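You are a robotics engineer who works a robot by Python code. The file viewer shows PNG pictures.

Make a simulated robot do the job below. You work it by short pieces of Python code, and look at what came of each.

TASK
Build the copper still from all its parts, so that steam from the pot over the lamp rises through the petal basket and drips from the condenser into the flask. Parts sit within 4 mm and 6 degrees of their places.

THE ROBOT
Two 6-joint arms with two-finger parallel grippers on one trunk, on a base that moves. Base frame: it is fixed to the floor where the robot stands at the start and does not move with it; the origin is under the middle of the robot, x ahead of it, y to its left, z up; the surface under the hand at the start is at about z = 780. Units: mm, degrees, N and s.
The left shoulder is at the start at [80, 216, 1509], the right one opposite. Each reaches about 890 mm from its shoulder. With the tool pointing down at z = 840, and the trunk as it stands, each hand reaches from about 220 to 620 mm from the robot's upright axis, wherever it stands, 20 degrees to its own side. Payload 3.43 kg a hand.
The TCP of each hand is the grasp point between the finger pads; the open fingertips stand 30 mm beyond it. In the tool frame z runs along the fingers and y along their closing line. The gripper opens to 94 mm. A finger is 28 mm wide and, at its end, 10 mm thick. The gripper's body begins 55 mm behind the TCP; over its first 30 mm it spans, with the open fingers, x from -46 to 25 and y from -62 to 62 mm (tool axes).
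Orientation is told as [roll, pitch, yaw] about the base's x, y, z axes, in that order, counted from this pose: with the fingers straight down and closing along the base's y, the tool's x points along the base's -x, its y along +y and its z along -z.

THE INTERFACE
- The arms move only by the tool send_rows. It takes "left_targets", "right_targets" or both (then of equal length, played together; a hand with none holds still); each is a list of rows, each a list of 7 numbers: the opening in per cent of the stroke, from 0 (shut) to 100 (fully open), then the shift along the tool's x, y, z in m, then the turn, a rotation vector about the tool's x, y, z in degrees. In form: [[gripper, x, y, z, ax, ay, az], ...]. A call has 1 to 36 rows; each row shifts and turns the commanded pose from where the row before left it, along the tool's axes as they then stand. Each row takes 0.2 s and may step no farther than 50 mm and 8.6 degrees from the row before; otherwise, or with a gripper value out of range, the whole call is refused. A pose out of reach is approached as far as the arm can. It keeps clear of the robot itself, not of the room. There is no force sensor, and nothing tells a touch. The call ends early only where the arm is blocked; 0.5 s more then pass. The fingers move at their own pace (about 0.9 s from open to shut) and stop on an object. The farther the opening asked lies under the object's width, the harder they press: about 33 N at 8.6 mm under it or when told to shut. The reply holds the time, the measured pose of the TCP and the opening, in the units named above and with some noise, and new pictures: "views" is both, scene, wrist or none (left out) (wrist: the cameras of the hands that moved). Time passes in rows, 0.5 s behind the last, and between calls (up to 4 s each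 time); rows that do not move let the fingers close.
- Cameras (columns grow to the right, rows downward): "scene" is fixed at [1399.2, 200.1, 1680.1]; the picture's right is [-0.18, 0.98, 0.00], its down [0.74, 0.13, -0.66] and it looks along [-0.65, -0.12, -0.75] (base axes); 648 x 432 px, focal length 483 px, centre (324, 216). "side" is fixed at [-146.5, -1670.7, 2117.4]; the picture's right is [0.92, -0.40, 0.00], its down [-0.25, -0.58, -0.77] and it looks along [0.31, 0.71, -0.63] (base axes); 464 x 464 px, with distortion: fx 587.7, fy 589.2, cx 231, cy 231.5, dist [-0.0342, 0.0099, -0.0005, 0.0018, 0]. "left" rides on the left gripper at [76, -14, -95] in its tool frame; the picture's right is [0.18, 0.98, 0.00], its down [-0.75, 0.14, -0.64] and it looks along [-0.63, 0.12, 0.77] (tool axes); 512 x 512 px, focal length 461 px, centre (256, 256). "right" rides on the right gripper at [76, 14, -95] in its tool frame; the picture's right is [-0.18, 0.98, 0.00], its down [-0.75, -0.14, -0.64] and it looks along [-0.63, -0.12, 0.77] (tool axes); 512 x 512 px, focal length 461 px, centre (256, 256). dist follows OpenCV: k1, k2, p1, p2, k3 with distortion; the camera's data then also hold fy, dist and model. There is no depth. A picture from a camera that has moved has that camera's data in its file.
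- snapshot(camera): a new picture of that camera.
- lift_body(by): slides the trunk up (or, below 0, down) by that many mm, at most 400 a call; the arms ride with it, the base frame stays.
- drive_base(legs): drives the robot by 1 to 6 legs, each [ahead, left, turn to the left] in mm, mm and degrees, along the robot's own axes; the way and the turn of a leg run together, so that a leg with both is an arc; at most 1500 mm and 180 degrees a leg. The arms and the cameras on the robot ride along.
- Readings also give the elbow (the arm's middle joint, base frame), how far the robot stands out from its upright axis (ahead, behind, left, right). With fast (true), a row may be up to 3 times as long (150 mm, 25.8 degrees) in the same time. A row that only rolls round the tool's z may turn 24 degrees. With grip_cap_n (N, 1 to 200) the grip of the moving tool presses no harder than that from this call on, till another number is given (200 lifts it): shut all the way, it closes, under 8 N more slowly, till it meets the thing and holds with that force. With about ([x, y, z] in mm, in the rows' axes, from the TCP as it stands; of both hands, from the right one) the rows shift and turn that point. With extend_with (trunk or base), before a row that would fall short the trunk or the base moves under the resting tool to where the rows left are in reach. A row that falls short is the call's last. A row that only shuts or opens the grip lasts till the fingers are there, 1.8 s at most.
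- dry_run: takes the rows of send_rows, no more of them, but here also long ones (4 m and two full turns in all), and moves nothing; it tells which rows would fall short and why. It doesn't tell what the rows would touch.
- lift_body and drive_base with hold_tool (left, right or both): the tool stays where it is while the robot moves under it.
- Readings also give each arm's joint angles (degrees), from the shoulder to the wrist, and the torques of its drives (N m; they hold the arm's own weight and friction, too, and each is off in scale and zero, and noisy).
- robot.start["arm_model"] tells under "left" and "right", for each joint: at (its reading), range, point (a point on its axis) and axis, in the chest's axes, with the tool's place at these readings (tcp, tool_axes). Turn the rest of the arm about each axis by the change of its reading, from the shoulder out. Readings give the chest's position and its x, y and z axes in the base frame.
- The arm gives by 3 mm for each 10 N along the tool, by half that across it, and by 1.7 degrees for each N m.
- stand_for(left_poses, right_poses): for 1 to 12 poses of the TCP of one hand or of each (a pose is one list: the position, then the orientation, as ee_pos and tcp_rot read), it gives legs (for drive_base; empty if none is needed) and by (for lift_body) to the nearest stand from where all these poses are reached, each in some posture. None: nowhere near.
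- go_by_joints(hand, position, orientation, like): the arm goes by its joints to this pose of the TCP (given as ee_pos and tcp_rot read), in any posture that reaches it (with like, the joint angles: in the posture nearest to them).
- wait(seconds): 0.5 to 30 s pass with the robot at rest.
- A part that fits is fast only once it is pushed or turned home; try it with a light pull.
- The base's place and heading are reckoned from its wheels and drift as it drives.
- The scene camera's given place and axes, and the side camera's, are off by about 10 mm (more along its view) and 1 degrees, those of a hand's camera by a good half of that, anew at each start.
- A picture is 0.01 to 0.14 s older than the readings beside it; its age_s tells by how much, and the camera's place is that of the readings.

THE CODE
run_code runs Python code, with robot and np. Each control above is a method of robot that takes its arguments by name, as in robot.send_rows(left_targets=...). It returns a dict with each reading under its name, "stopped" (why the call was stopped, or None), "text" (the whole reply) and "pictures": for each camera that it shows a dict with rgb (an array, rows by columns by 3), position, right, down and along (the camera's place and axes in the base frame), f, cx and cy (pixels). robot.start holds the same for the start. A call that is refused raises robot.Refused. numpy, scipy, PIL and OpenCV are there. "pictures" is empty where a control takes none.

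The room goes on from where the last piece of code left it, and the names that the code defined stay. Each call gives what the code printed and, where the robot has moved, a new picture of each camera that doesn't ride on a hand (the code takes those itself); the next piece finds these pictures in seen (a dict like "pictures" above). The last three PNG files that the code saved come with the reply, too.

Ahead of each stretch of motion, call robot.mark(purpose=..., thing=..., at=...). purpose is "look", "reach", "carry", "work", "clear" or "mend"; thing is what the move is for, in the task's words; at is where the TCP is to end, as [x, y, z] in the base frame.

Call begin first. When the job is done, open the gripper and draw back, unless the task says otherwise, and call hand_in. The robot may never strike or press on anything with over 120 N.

Request:
begin()

```text
The code runs in /workdir/runs/start0.
t: 0.0
left_ee_pos: [535.2, 266.2, 1066.5]
left_tcp_rot: [0.0, 0.0, 0.0]
left_opening: 94.2
left_joint angles: [6.3, 19.0, 0.0, 94.8, 0.0, -113.8, -6.3]
left_joint torques: [-0.22, 14.64, -0.32, 6.71, -0.13, 0.01, 0.32]
left_elbow: [230.1, 234.2, 1178.0]
right_ee_pos: [522.9, -167.3, 1006.2]
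right_tcp_rot: [0.0, -0.1, 0.0]
right_opening: 94.0
right_joint angles: [-6.3, 14.9, 0.0, 89.9, 0.0, -104.8, 6.3]
right_joint torques: [-1.49, 12.89, 0.75, 6.31, 0.04, 0.03, -0.12]
right_elbow: [210.7, -197.2, 1165.4]
trunk travel left (down, up): [-840.0, 0.0]
robot x, y, heading: [0.3, 1.4, 0.1]
stands out: [582.0, 332.0, 328.0, 304.0]
chest position: [0.1, 0.3, 1507.7]
chest axes: [[1.0, 0.0, -0.0002], [0.0, 1.0, 0.0], [0.0002, 0.0, 1.0]]
at 0 s; pictures: scene, side
```

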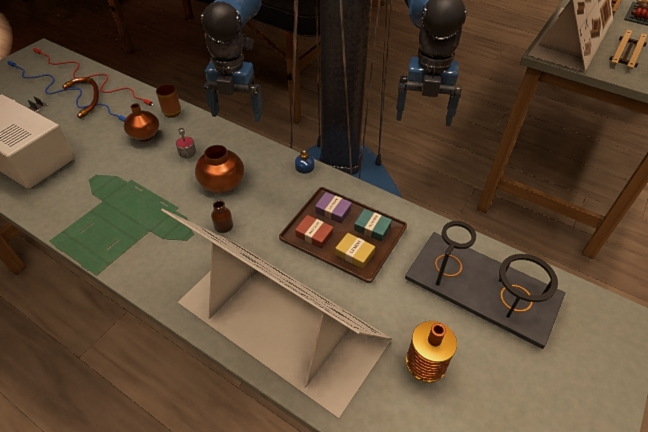

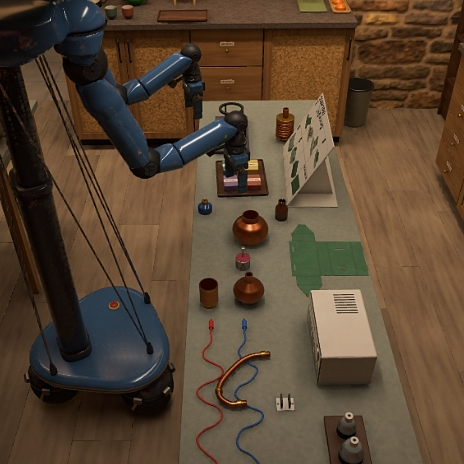

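```python
from PIL import Image
import cv2, json
print(robot.start.keys())
print(robot.start['text'])
print(robot.start['arm_model'])
P={}
for c in ['scene','side','left','right']:
    r=robot.snapshot(camera=c)
    p=r['pictures'][c]
    P[c]=p
    print(c,{k:v for k,v in p.items() if k!='rgb'})
def save(a,name,s=1):
    im=Image.fromarray(np.asarray(a).astype(np.uint8))
    if s!=1: im=im.resize((int(im.width*s),int(im.height*s)),Image.LANCZOS)
    im.save(name)
save(P['scene']['rgb'],'scene.png',2.5)
save(np.hstack([P['left']['rgb'],P['right']['rgb']]),'hands.png',1.6)
save(P['side']['rgb'],'side.png',3)
```

```text
dict_keys(['stopped', 'text', 't', 'left_ee_pos', 'left_tcp_rot', 'left_opening', 'left_joint angles', 'left_joint torques', 'left_elbow', 'right_ee_pos', 'right_tcp_rot', 'right_opening', 'right_joint angles', 'right_joint torques', 'right_elbow', 'trunk travel left (down, up)', 'robot x, y, heading', 'stands out', 'chest position', 'chest axes', 'pictures', 'arm_model'])
t: 0.0
left_ee_pos: [535.2, 266.2, 1066.5]
left_tcp_rot: [0.0, 0.0, 0.0]
left_opening: 94.2
left_joint angles: [6.3, 19.0, 0.0, 94.8, 0.0, -113.8, -6.3]
left_joint torques: [-0.22, 14.64, -0.32, 6.71, -0.13, 0.01, 0.32]
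left_elbow: [230.1, 234.2, 1178.0]
right_ee_pos: [522.9, -167.3, 1006.2]
right_tcp_rot: [0.0, -0.1, 0.0]
right_opening: 94.0
right_joint angles: [-6.3, 14.9, 0.0, 89.9, 0.0, -104.8, 6.3]
right_joint torques: [-1.49, 12.89, 0.75, 6.31, 0.04, 0.03, -0.12]
right_elbow: [210.7, -197.2, 1165.4]
trunk travel left (down, up): [-840.0, 0.0]
robot x, y, heading: [0.3, 1.4, 0.1]
stands out: [582.0, 332.0, 328.0, 304.0]
chest position: [0.1, 0.3, 1507.7]
chest axes: [[1.0, 0.0, -0.0002], [0.0, 1.0, 0.0], [0.0002, 0.0, 1.0]]
{'left': {'at': [6.32, 18.99, 0.0, 94.85, 0.0, -113.83, -6.32], 'range': [[-107.0, 107.0], [-66.0, 124.0], [0.0, 0.0], [2.0, 147.0], [-164.0, 164.0], [-115.0, 115.0], [-172.0, 172.0]], 'point': [[79.6, 215.6, 102.1], [79.6, 215.6, 0.2], [114.8, 219.5, -102.6], [231.7, 232.4, -330.4], [338.9, 244.3, -323.2], [535.3, 266.1, -235.9], [535.3, 266.1, -305.9]], 'axis': [[-0.0002, 0.0, 1.0], [0.1101, -0.9939, 0.0], [0.0, 0.0, 0.0], [0.1101, -0.9939, 0.0], [-0.9091, -0.1007, -0.4043], [0.1101, -0.9939, 0.0], [-0.0002, -0.0001, 1.0]], 'slides': [False, False, False, False, False, False, False], 'tcp': [535.3, 266.1, -440.9], 'tool_axes': [[-1.0, -0.0001, -0.0002], [-0.0001, 1.0, 0.0001], [0.0002, 0.0001, -1.0]]}, 'right': {'at': [-6.27, 14.89, 0.0, 89.91, 0.0, -104.8, 6.27], 'range': [[-107.0, 107.0], [-66.0, 124.0], [0.0, 0.0], [2.0, 147.0], [-164.0, 164.0], [-115.0, 115.0], [-172.0, 172.0]], 'point': [[79.6, -215.7, 102.1], [79.6, -215.7, 0.2], [107.4, -212.6, -104.8], [207.8, -201.6, -340.5], [314.9, -189.8, -350.3], [522.4, -167.0, -295.1], [522.4, -167.0, -365.1]], 'axis': [[0.0002, 0.0, -1.0], [0.1093, -0.994, 0.0], [0.0, 0.0, 0.0], [0.1093, -0.994, 0.0], [0.961, 0.1056, 0.2557], [0.1092, -0.994, 0.0001], [0.0002, 0.0, -1.0]], 'slides': [False, False, False, False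, False, False, False], 'tcp': [522.5, -167.0, -500.1], 'tool_axes': [[-1.0, 0.0, -0.0002], [0.0, 1.0, 0.0], [0.0002, 0.0, -1.0]]}}
scene {'position': array([1399.2,  200.1, 1680.1]), 'right': array([-0.1797,  0.9837,  0.    ]), 'down': array([ 0.7378,  0.1348, -0.6614]), 'along': array([-0.6506, -0.1189, -0.75  ]), 'f': 483.4, 'cx': 324.0, 'cy': 216.0, 'age_s': 0.055}
side {'position': array([ -146.5, -1670.7,  2117.4]), 'right': array([ 0.9183, -0.3958,  0.    ]), 'down': array([-0.251 , -0.5824, -0.7732]), 'along': array([ 0.306 ,  0.71  , -0.6342]), 'f': 587.7, 'cx': 231.0, 'cy': 231.5, 'fy': 589.2, 'dist': array([-0.0342,  0.0099, -0.0005,  0.0018,  0.    ]), 'model': 'radial', 'age_s': 0.089}
left {'position': array([ 459. ,  250.2, 1162. ]), 'right': array([-1.857e-01,  9.826e-01,  3.000e-04]), 'down': array([0.7534, 0.1422, 0.6419]), 'along': array([ 0.6307,  0.1194, -0.7668]), 'f': 460.7, 'cx': 256.0, 'cy': 256.0, 'age_s': 0.041}
right {'position': array([ 447.9, -152.5, 1104.3]), 'right': array([0.1848, 0.9828, 0.001 ]), 'down': array([ 0.754 , -0.1424,  0.6412]), 'along': array([ 0.6303, -0.1177, -0.7674]), 'f': 460.7, 'cx': 256.0, 'cy': 256.0, 'age_s': 0.043}
at 0 s; pictures: scene.png, hands.png, side.png
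```

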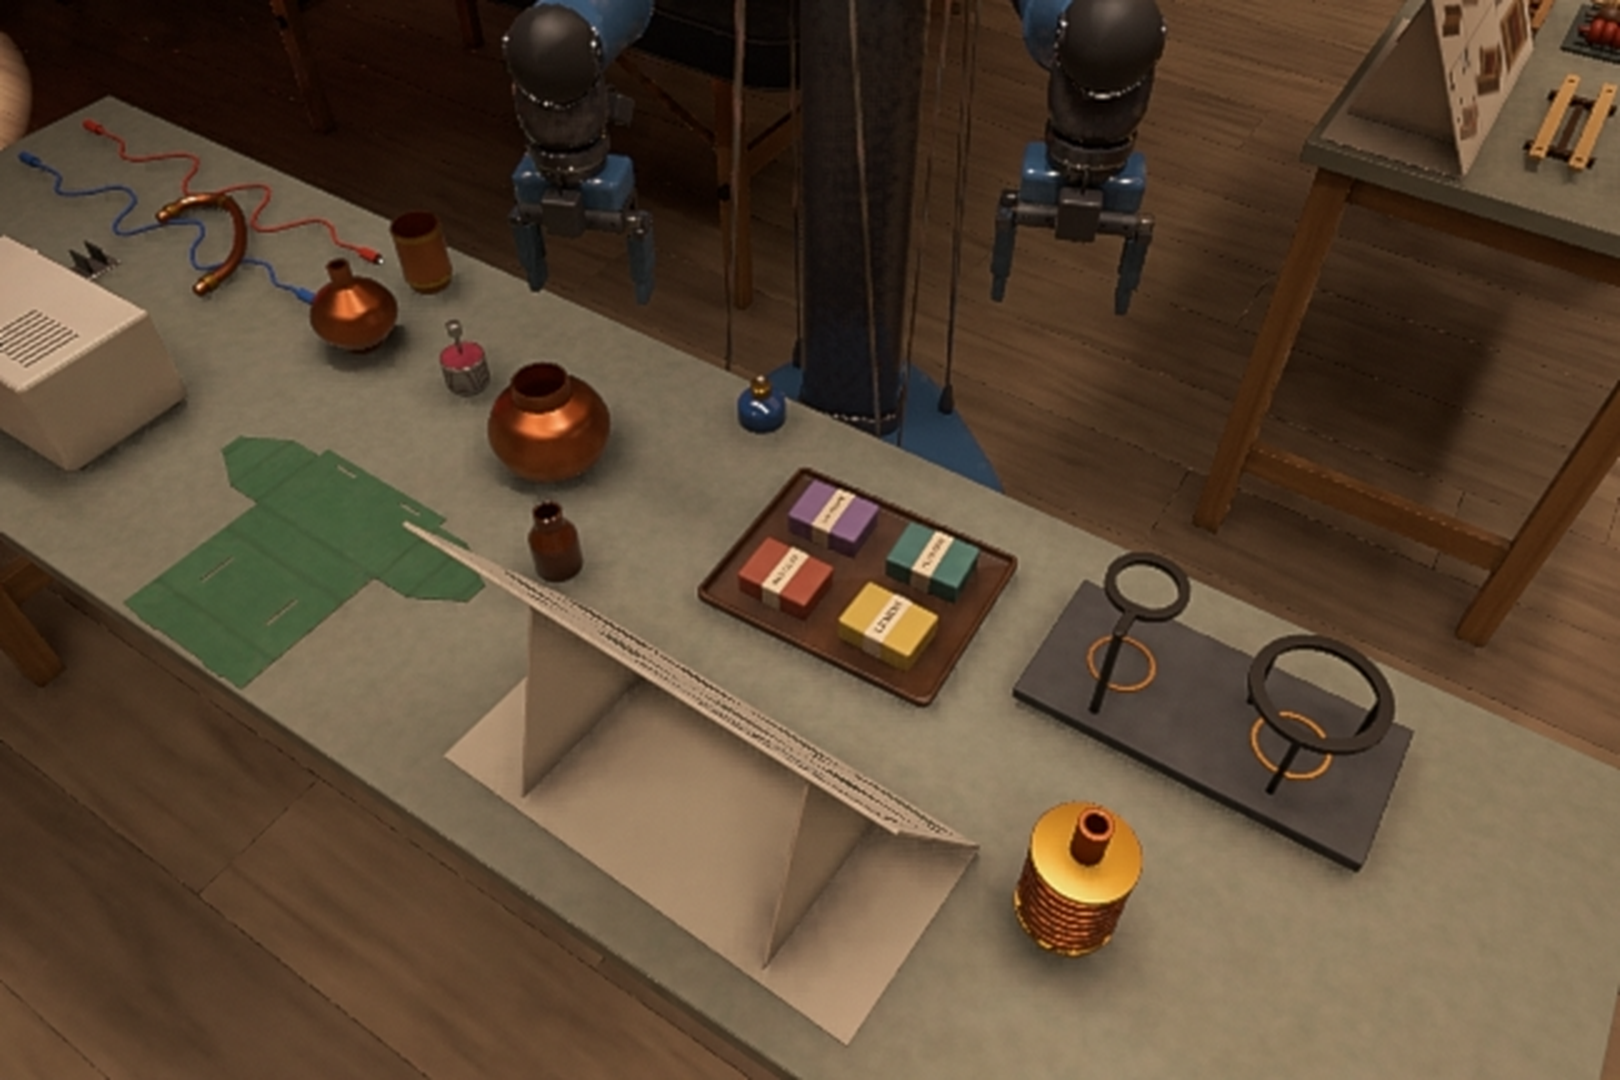

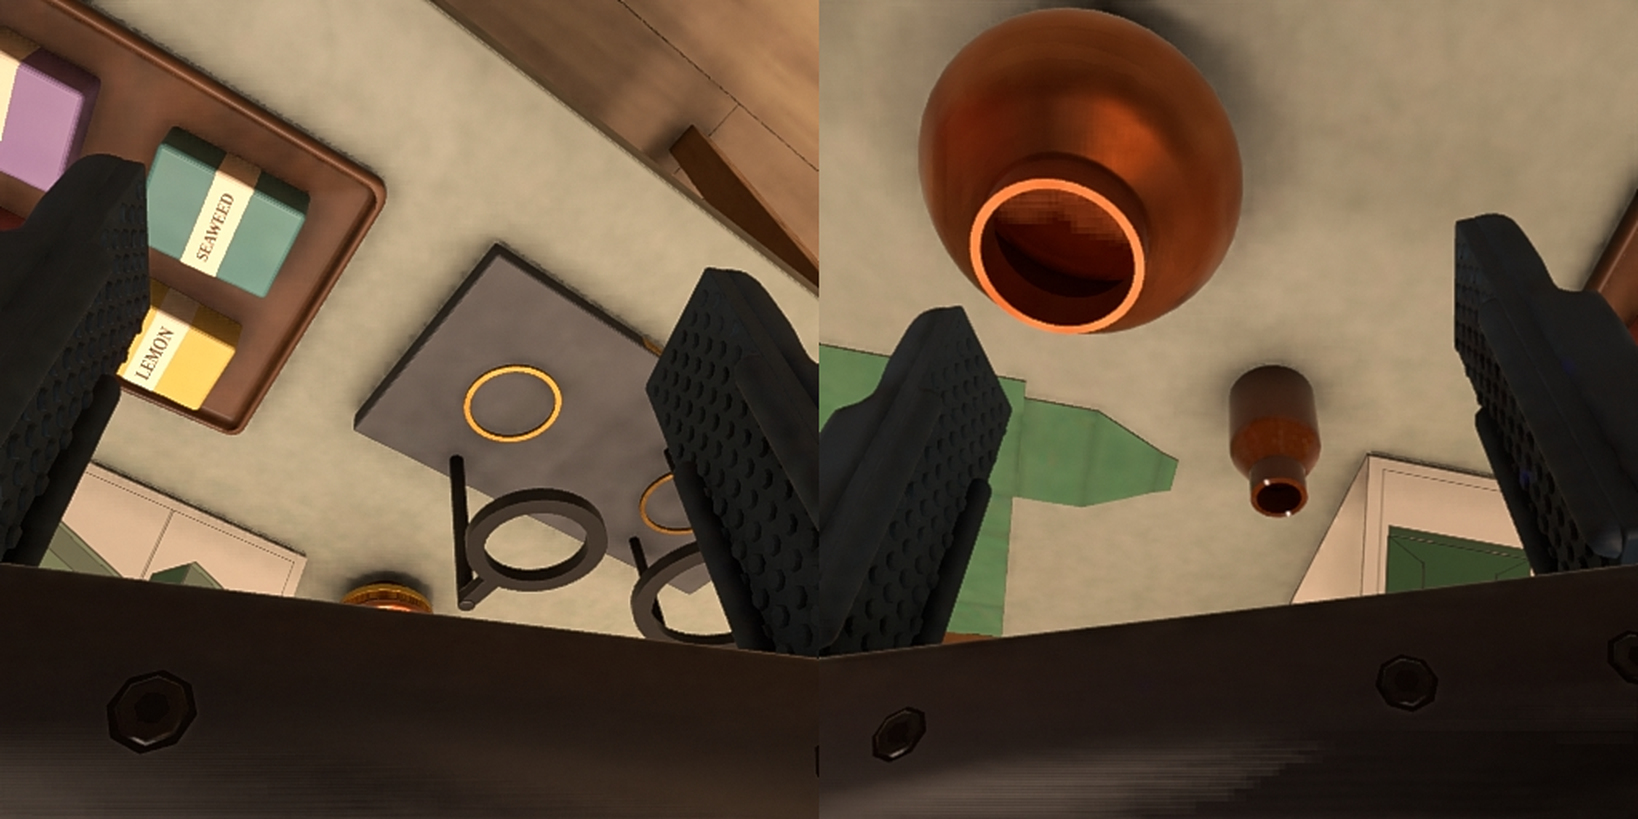

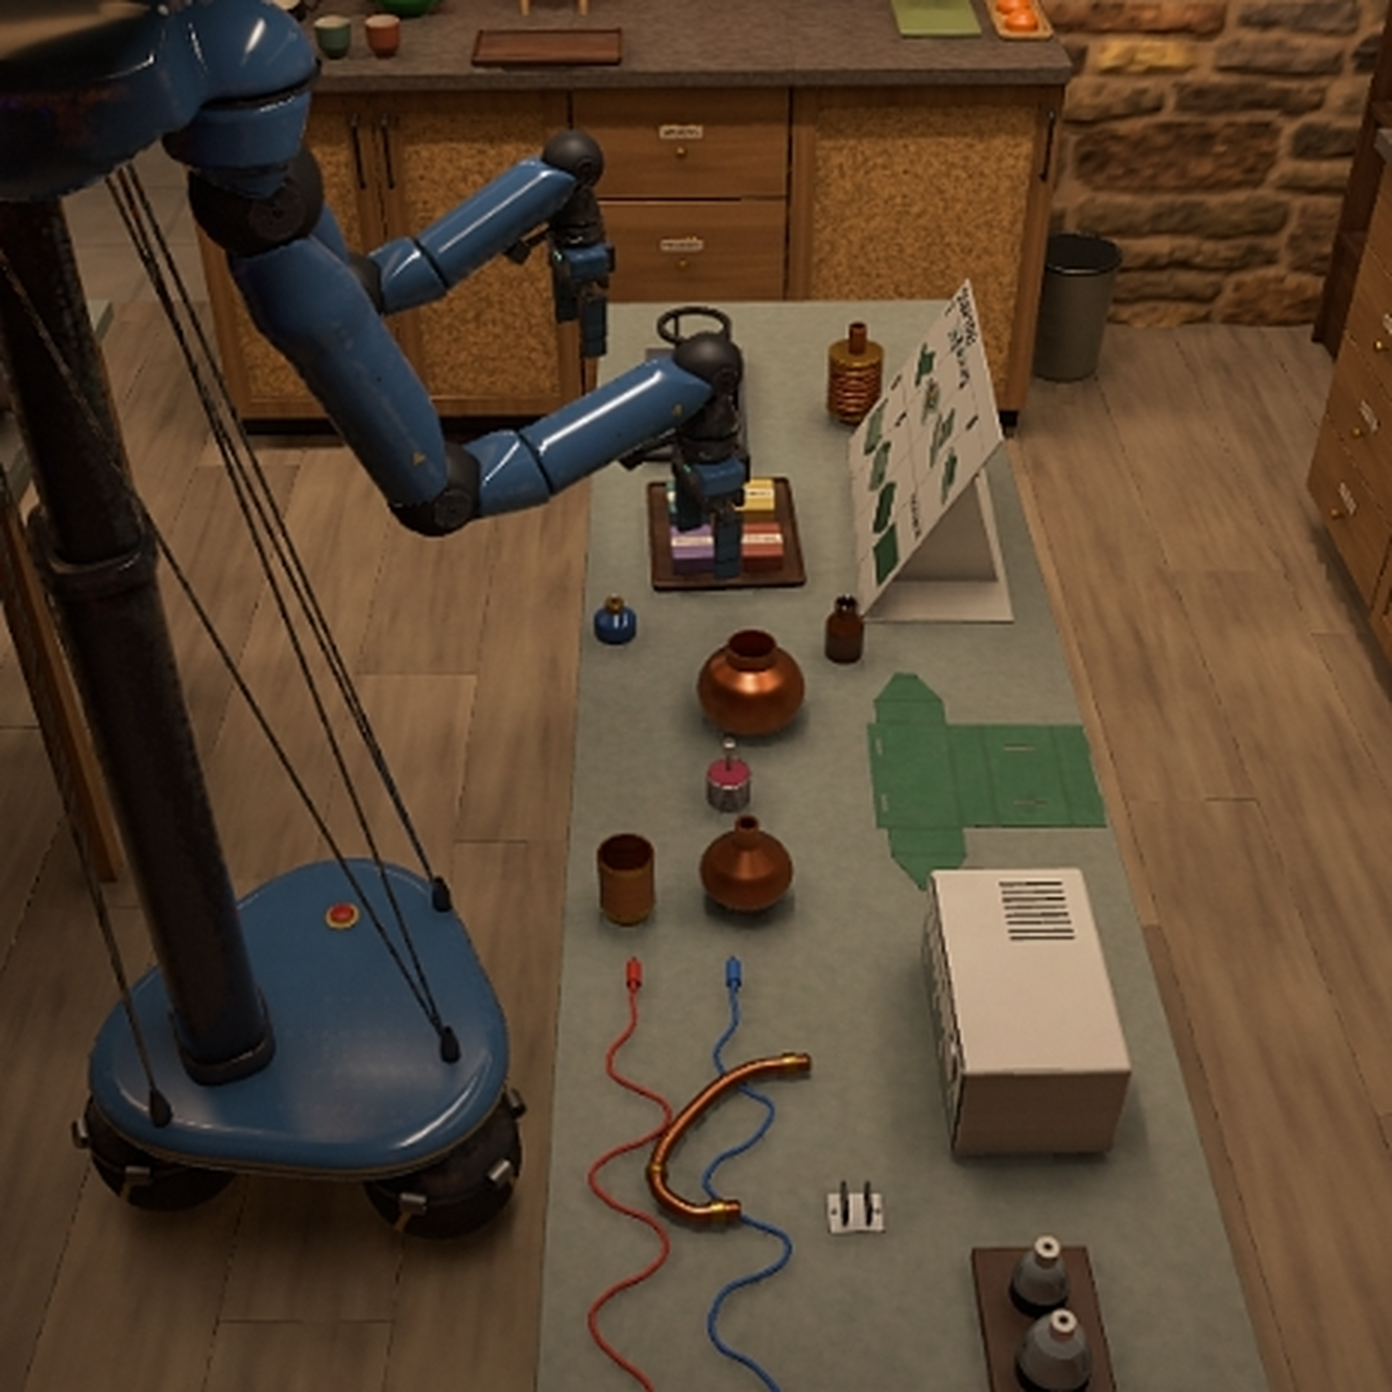

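```python
def snap(c,n=6):
    ps=[robot.snapshot(camera=c)['pictures'][c] for _ in range(n)]
    p=dict(ps[0]); p['rgb']=np.mean([q['rgb'].astype(float) for q in ps],axis=0)
    for k in ['position','right','down','along']:
        p[k]=np.mean([q[k] for q in ps],axis=0)
    return p
def proj(p,X):
    X=np.atleast_2d(np.asarray(X,float)); d=X-p['position']
    x=d@p['right']/(d@p['along']); y=d@p['down']/(d@p['along'])
    if 'dist' in p:
        k1,k2,p1,p2,k3=p['dist']; r2=x*x+y*y; k=1+k1*r2+k2*r2**2+k3*r2**3
        x,y=x*k+2*p1*x*y+p2*(r2+2*x*x), y*k+p1*(r2+2*y*y)+2*p2*x*y
    return np.stack([p['cx']+p['f']*x,p['cy']+p.get('fy',p['f'])*y],1)
def ray(p,u,v):
    x=(u-p['cx'])/p['f']; y=(v-p['cy'])/p.get('fy',p['f'])
    if 'dist' in p:
        K=np.eye(3); x,y=cv2.undistortPoints(np.array([[[x,y]]],float),K,np.array(p['dist']))[0,0]
    d=p['along']+x*p['right']+y*p['down']; return d/np.linalg.norm(d)
def onz(p,u,v,z):
    d=ray(p,u,v); return p['position']+d*(z-p['position'][2])/d[2]
def tri(obs):
    A=np.zeros((3,3));b=np.zeros(3)
    for p,u,v in obs:
        d=ray(p,u,v);M=np.eye(3)-np.outer(d,d);A+=M;b+=M@p['position']
    X=np.linalg.solve(A,b)
    return X,[np.round(proj(p,X)[0]-[u,v],1) for p,u,v in obs]
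from PIL import ImageDraw
def crop(p,box,s=6,gam=1.0,curves=None,pts=None,grid=10):
    a=np.clip(p['rgb'],0,255)/255.0
    a=(a**gam*255).astype(np.uint8)
    x0,y0,x1,y1=box
    im=Image.fromarray(a).crop(box).resize((int((x1-x0)*s),int((y1-y0)*s)),Image.BICUBIC)
    d=ImageDraw.Draw(im)
    # pixel coords: continuous, pixel i covers [i,i+1]
    if grid:
        for x in range((x0//grid+1)*grid,x1,grid):
            d.line([((x-x0)*s,0),((x-x0)*s,6)],fill=(0,255,255)); d.text(((x-x0)*s-8,7),str(x),fill=(0,255,255))
        for y in range((y0//grid+1)*grid,y1,grid):
            d.line([(0,(y-y0)*s),(6,(y-y0)*s)],fill=(0,255,255)); d.text((8,(y-y0)*s-5),str(y),fill=(0,255,255))
    if curves:
        for c in curves:
            uv=(proj(p,c)-[x0,y0])*s
            d.line([tuple(q) for q in uv],fill=(0,255,0),width=1)
    if pts is not None:
        for q in (proj(p,pts)-[x0,y0])*s:
            d.ellipse([q[0]-2,q[1]-2,q[0]+2,q[1]+2],outline=(255,255,0))
    return im
def hcat(ims):
    W=sum(i.width for i in ims);H=max(i.height for i in ims)
    o=Image.new('RGB',(W,H));x=0
    for i in ims:o.paste(i,(x,0));x+=i.width
    return o
P0={c:snap(c,10) for c in ['scene','side','left','right']}
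crop(P0['scene'],(50,60,260,245),8,0.7).save('a.png')
crop(P0['scene'],(395,205,575,395),8,0.7).save('b.png')
crop(P0['side'],(185,185,305,425),7,0.7).save('c.png')
```

```text
at 0 s; pictures: a.png, b.png, c.png
```

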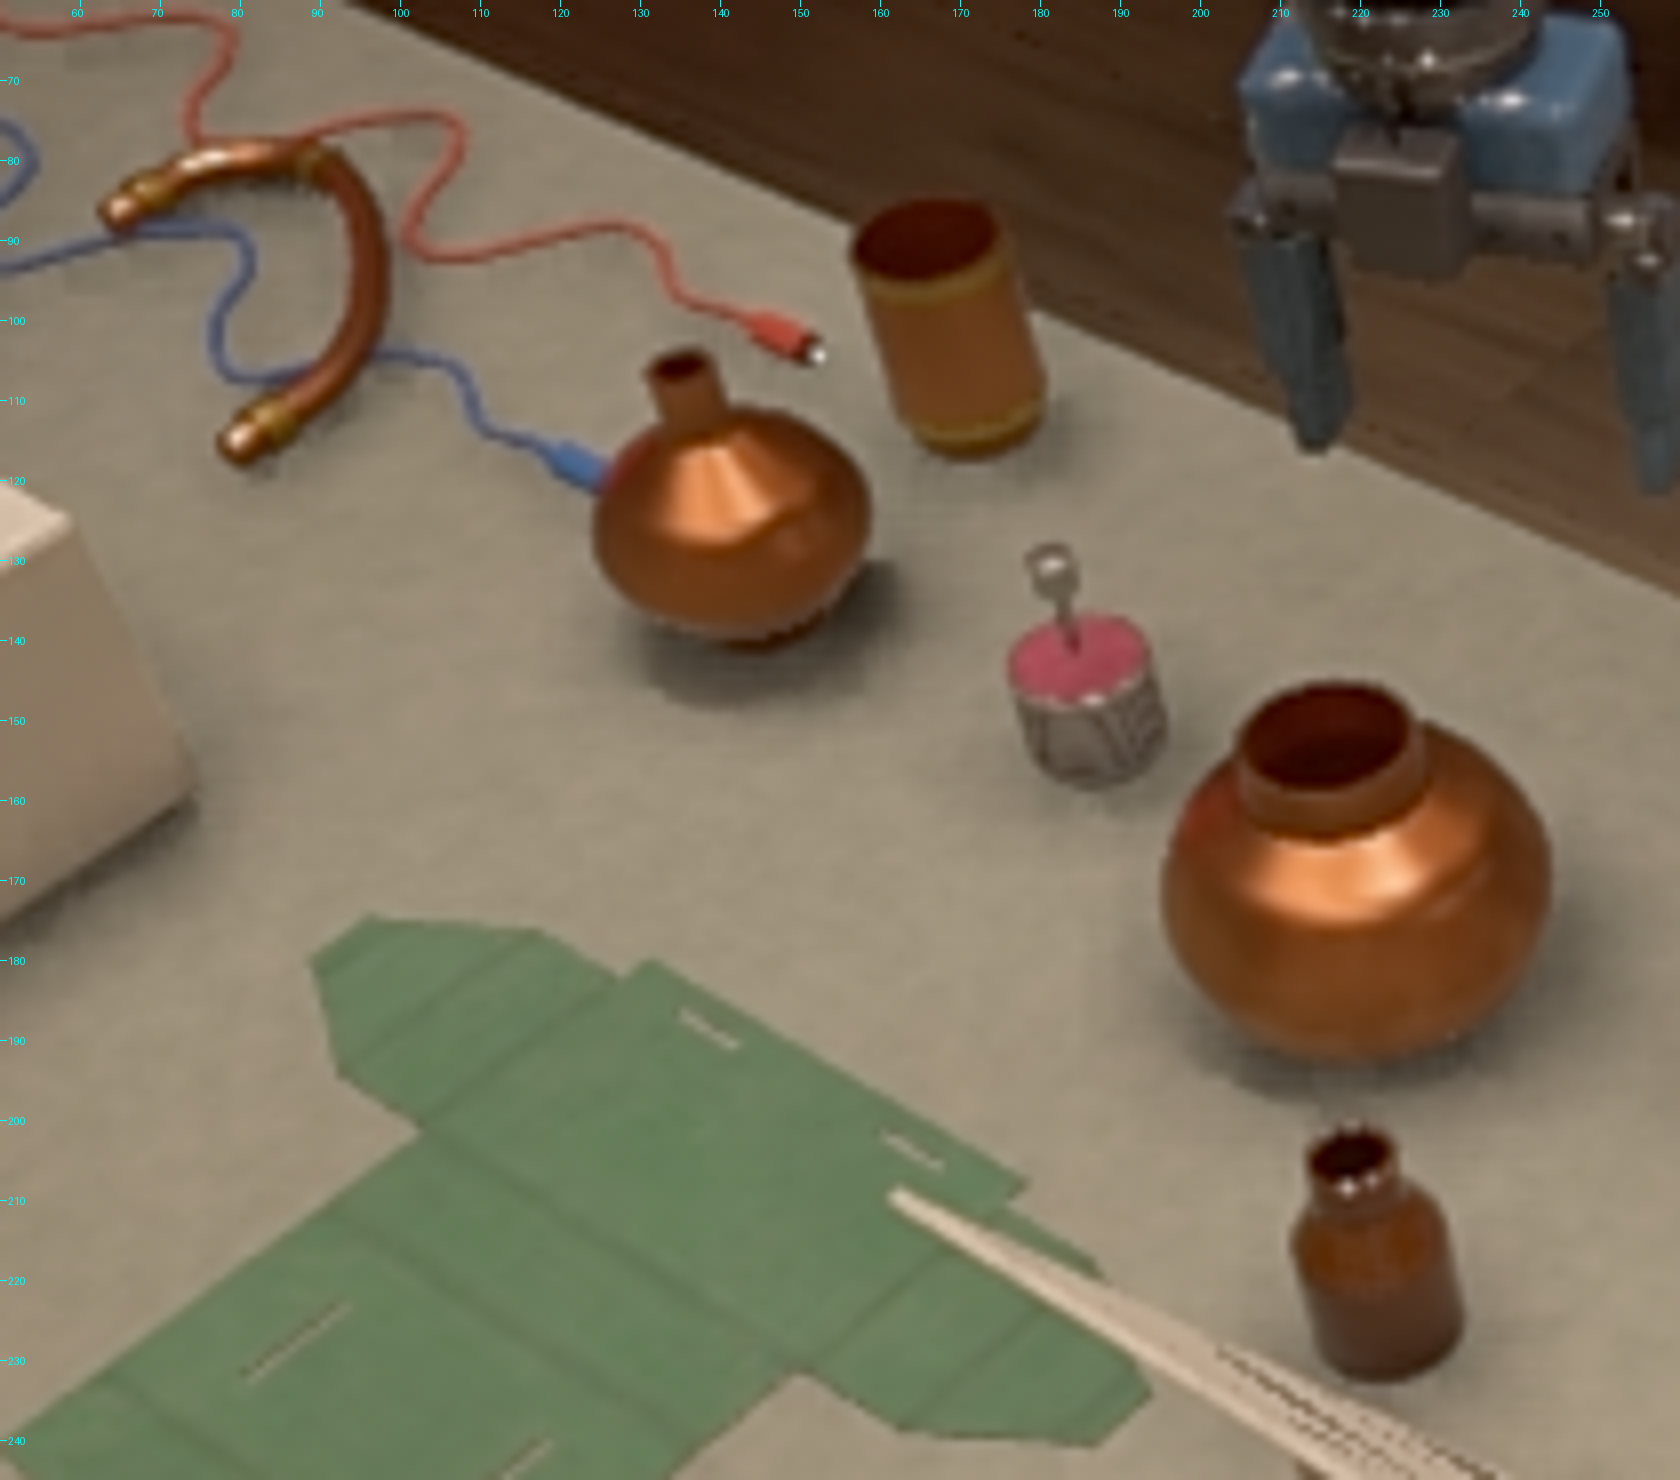

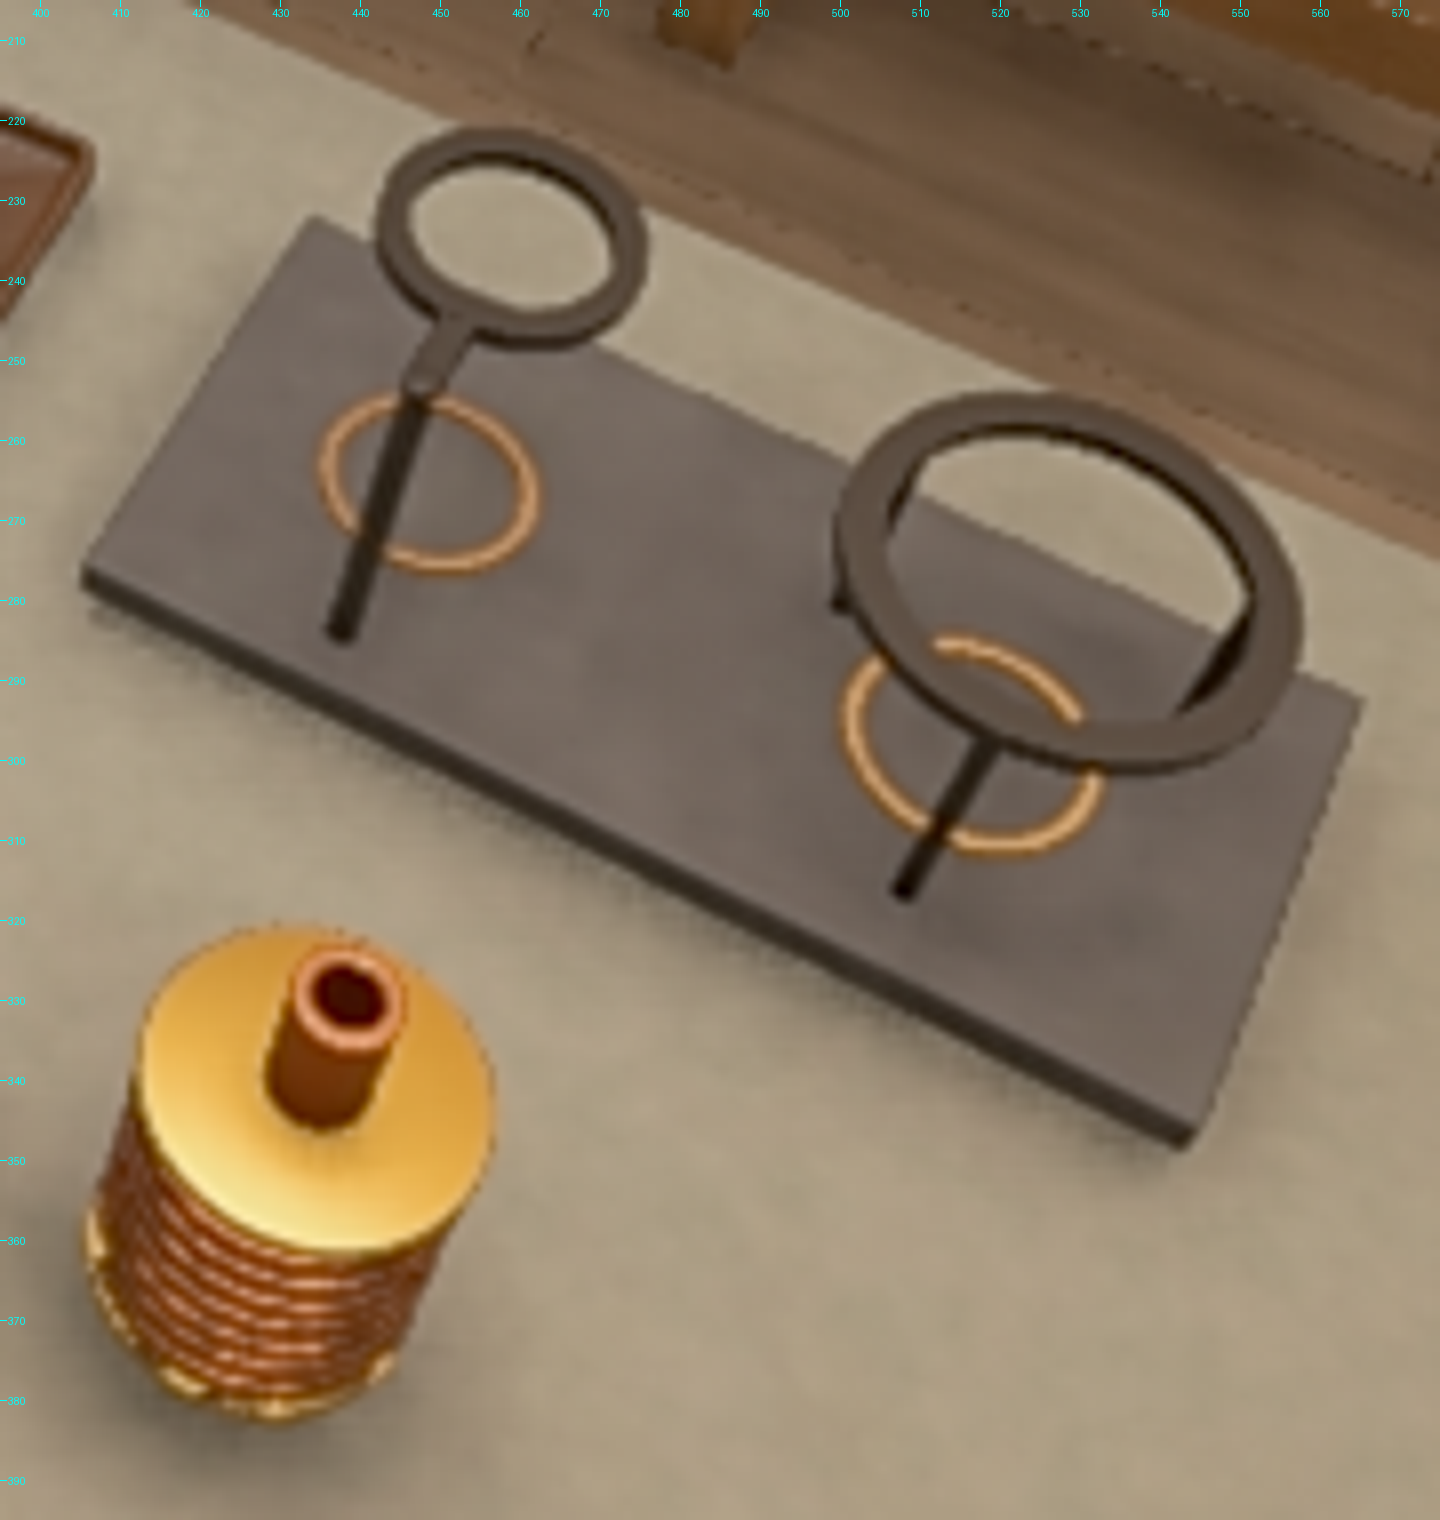

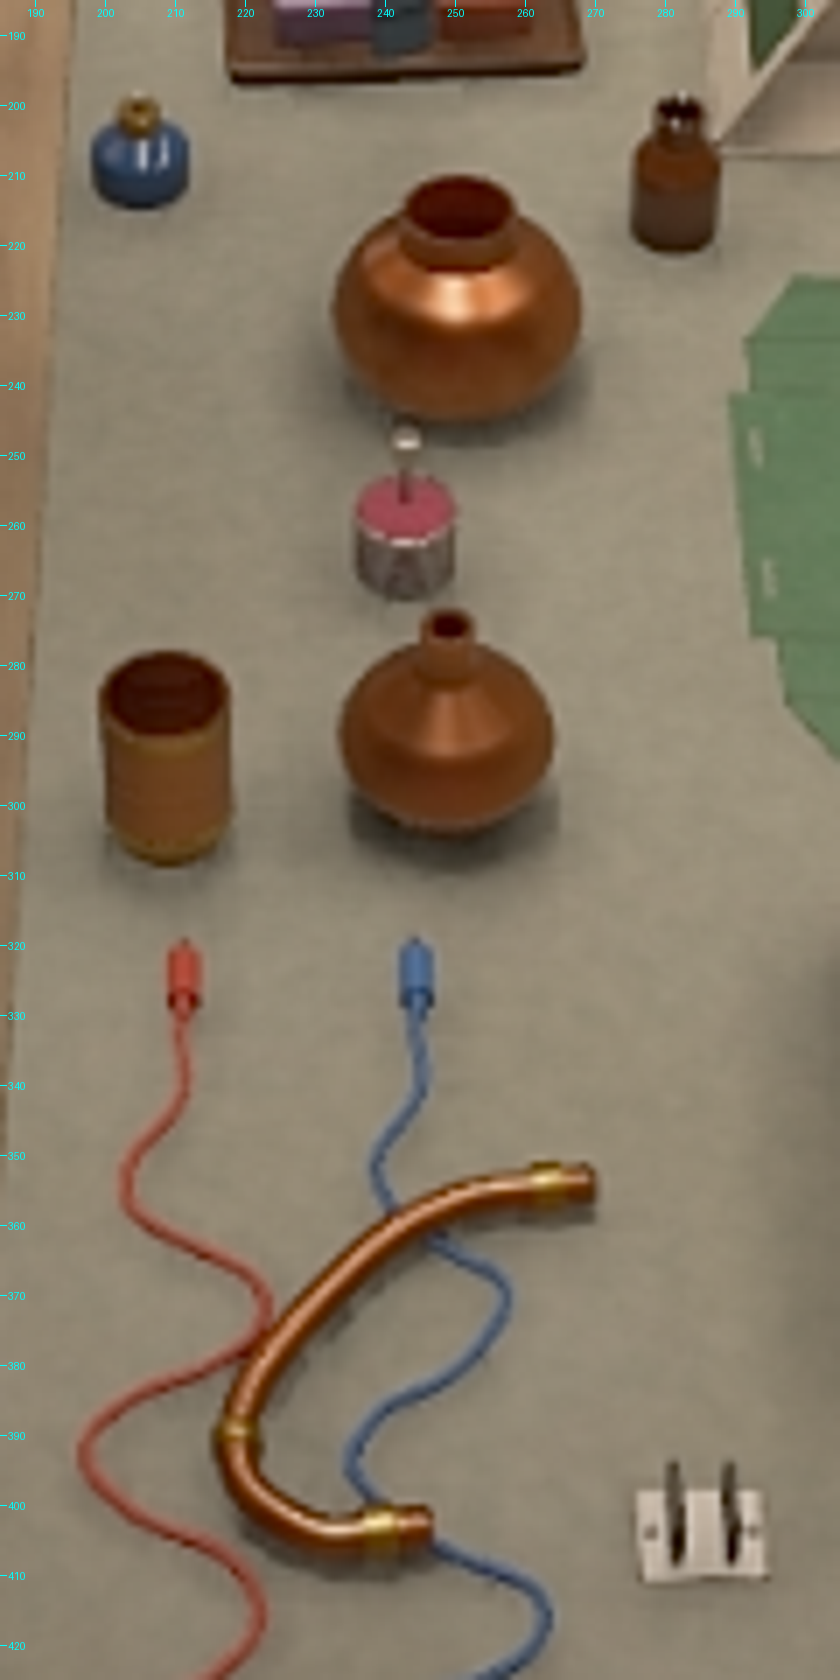

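```python
crop(P0['left'],(80,60,480,410),4,0.8,grid=20).save('a.png')
crop(P0['right'],(40,0,440,400),4,0.7,grid=20).save('b.png')
hcat([crop(P0['scene'],(270,140,415,290),6,0.7),crop(P0['side'],(190,90,345,210),6,0.7)]).save('c.png')
```

```text
at 0 s; pictures: a.png, b.png, c.png
```

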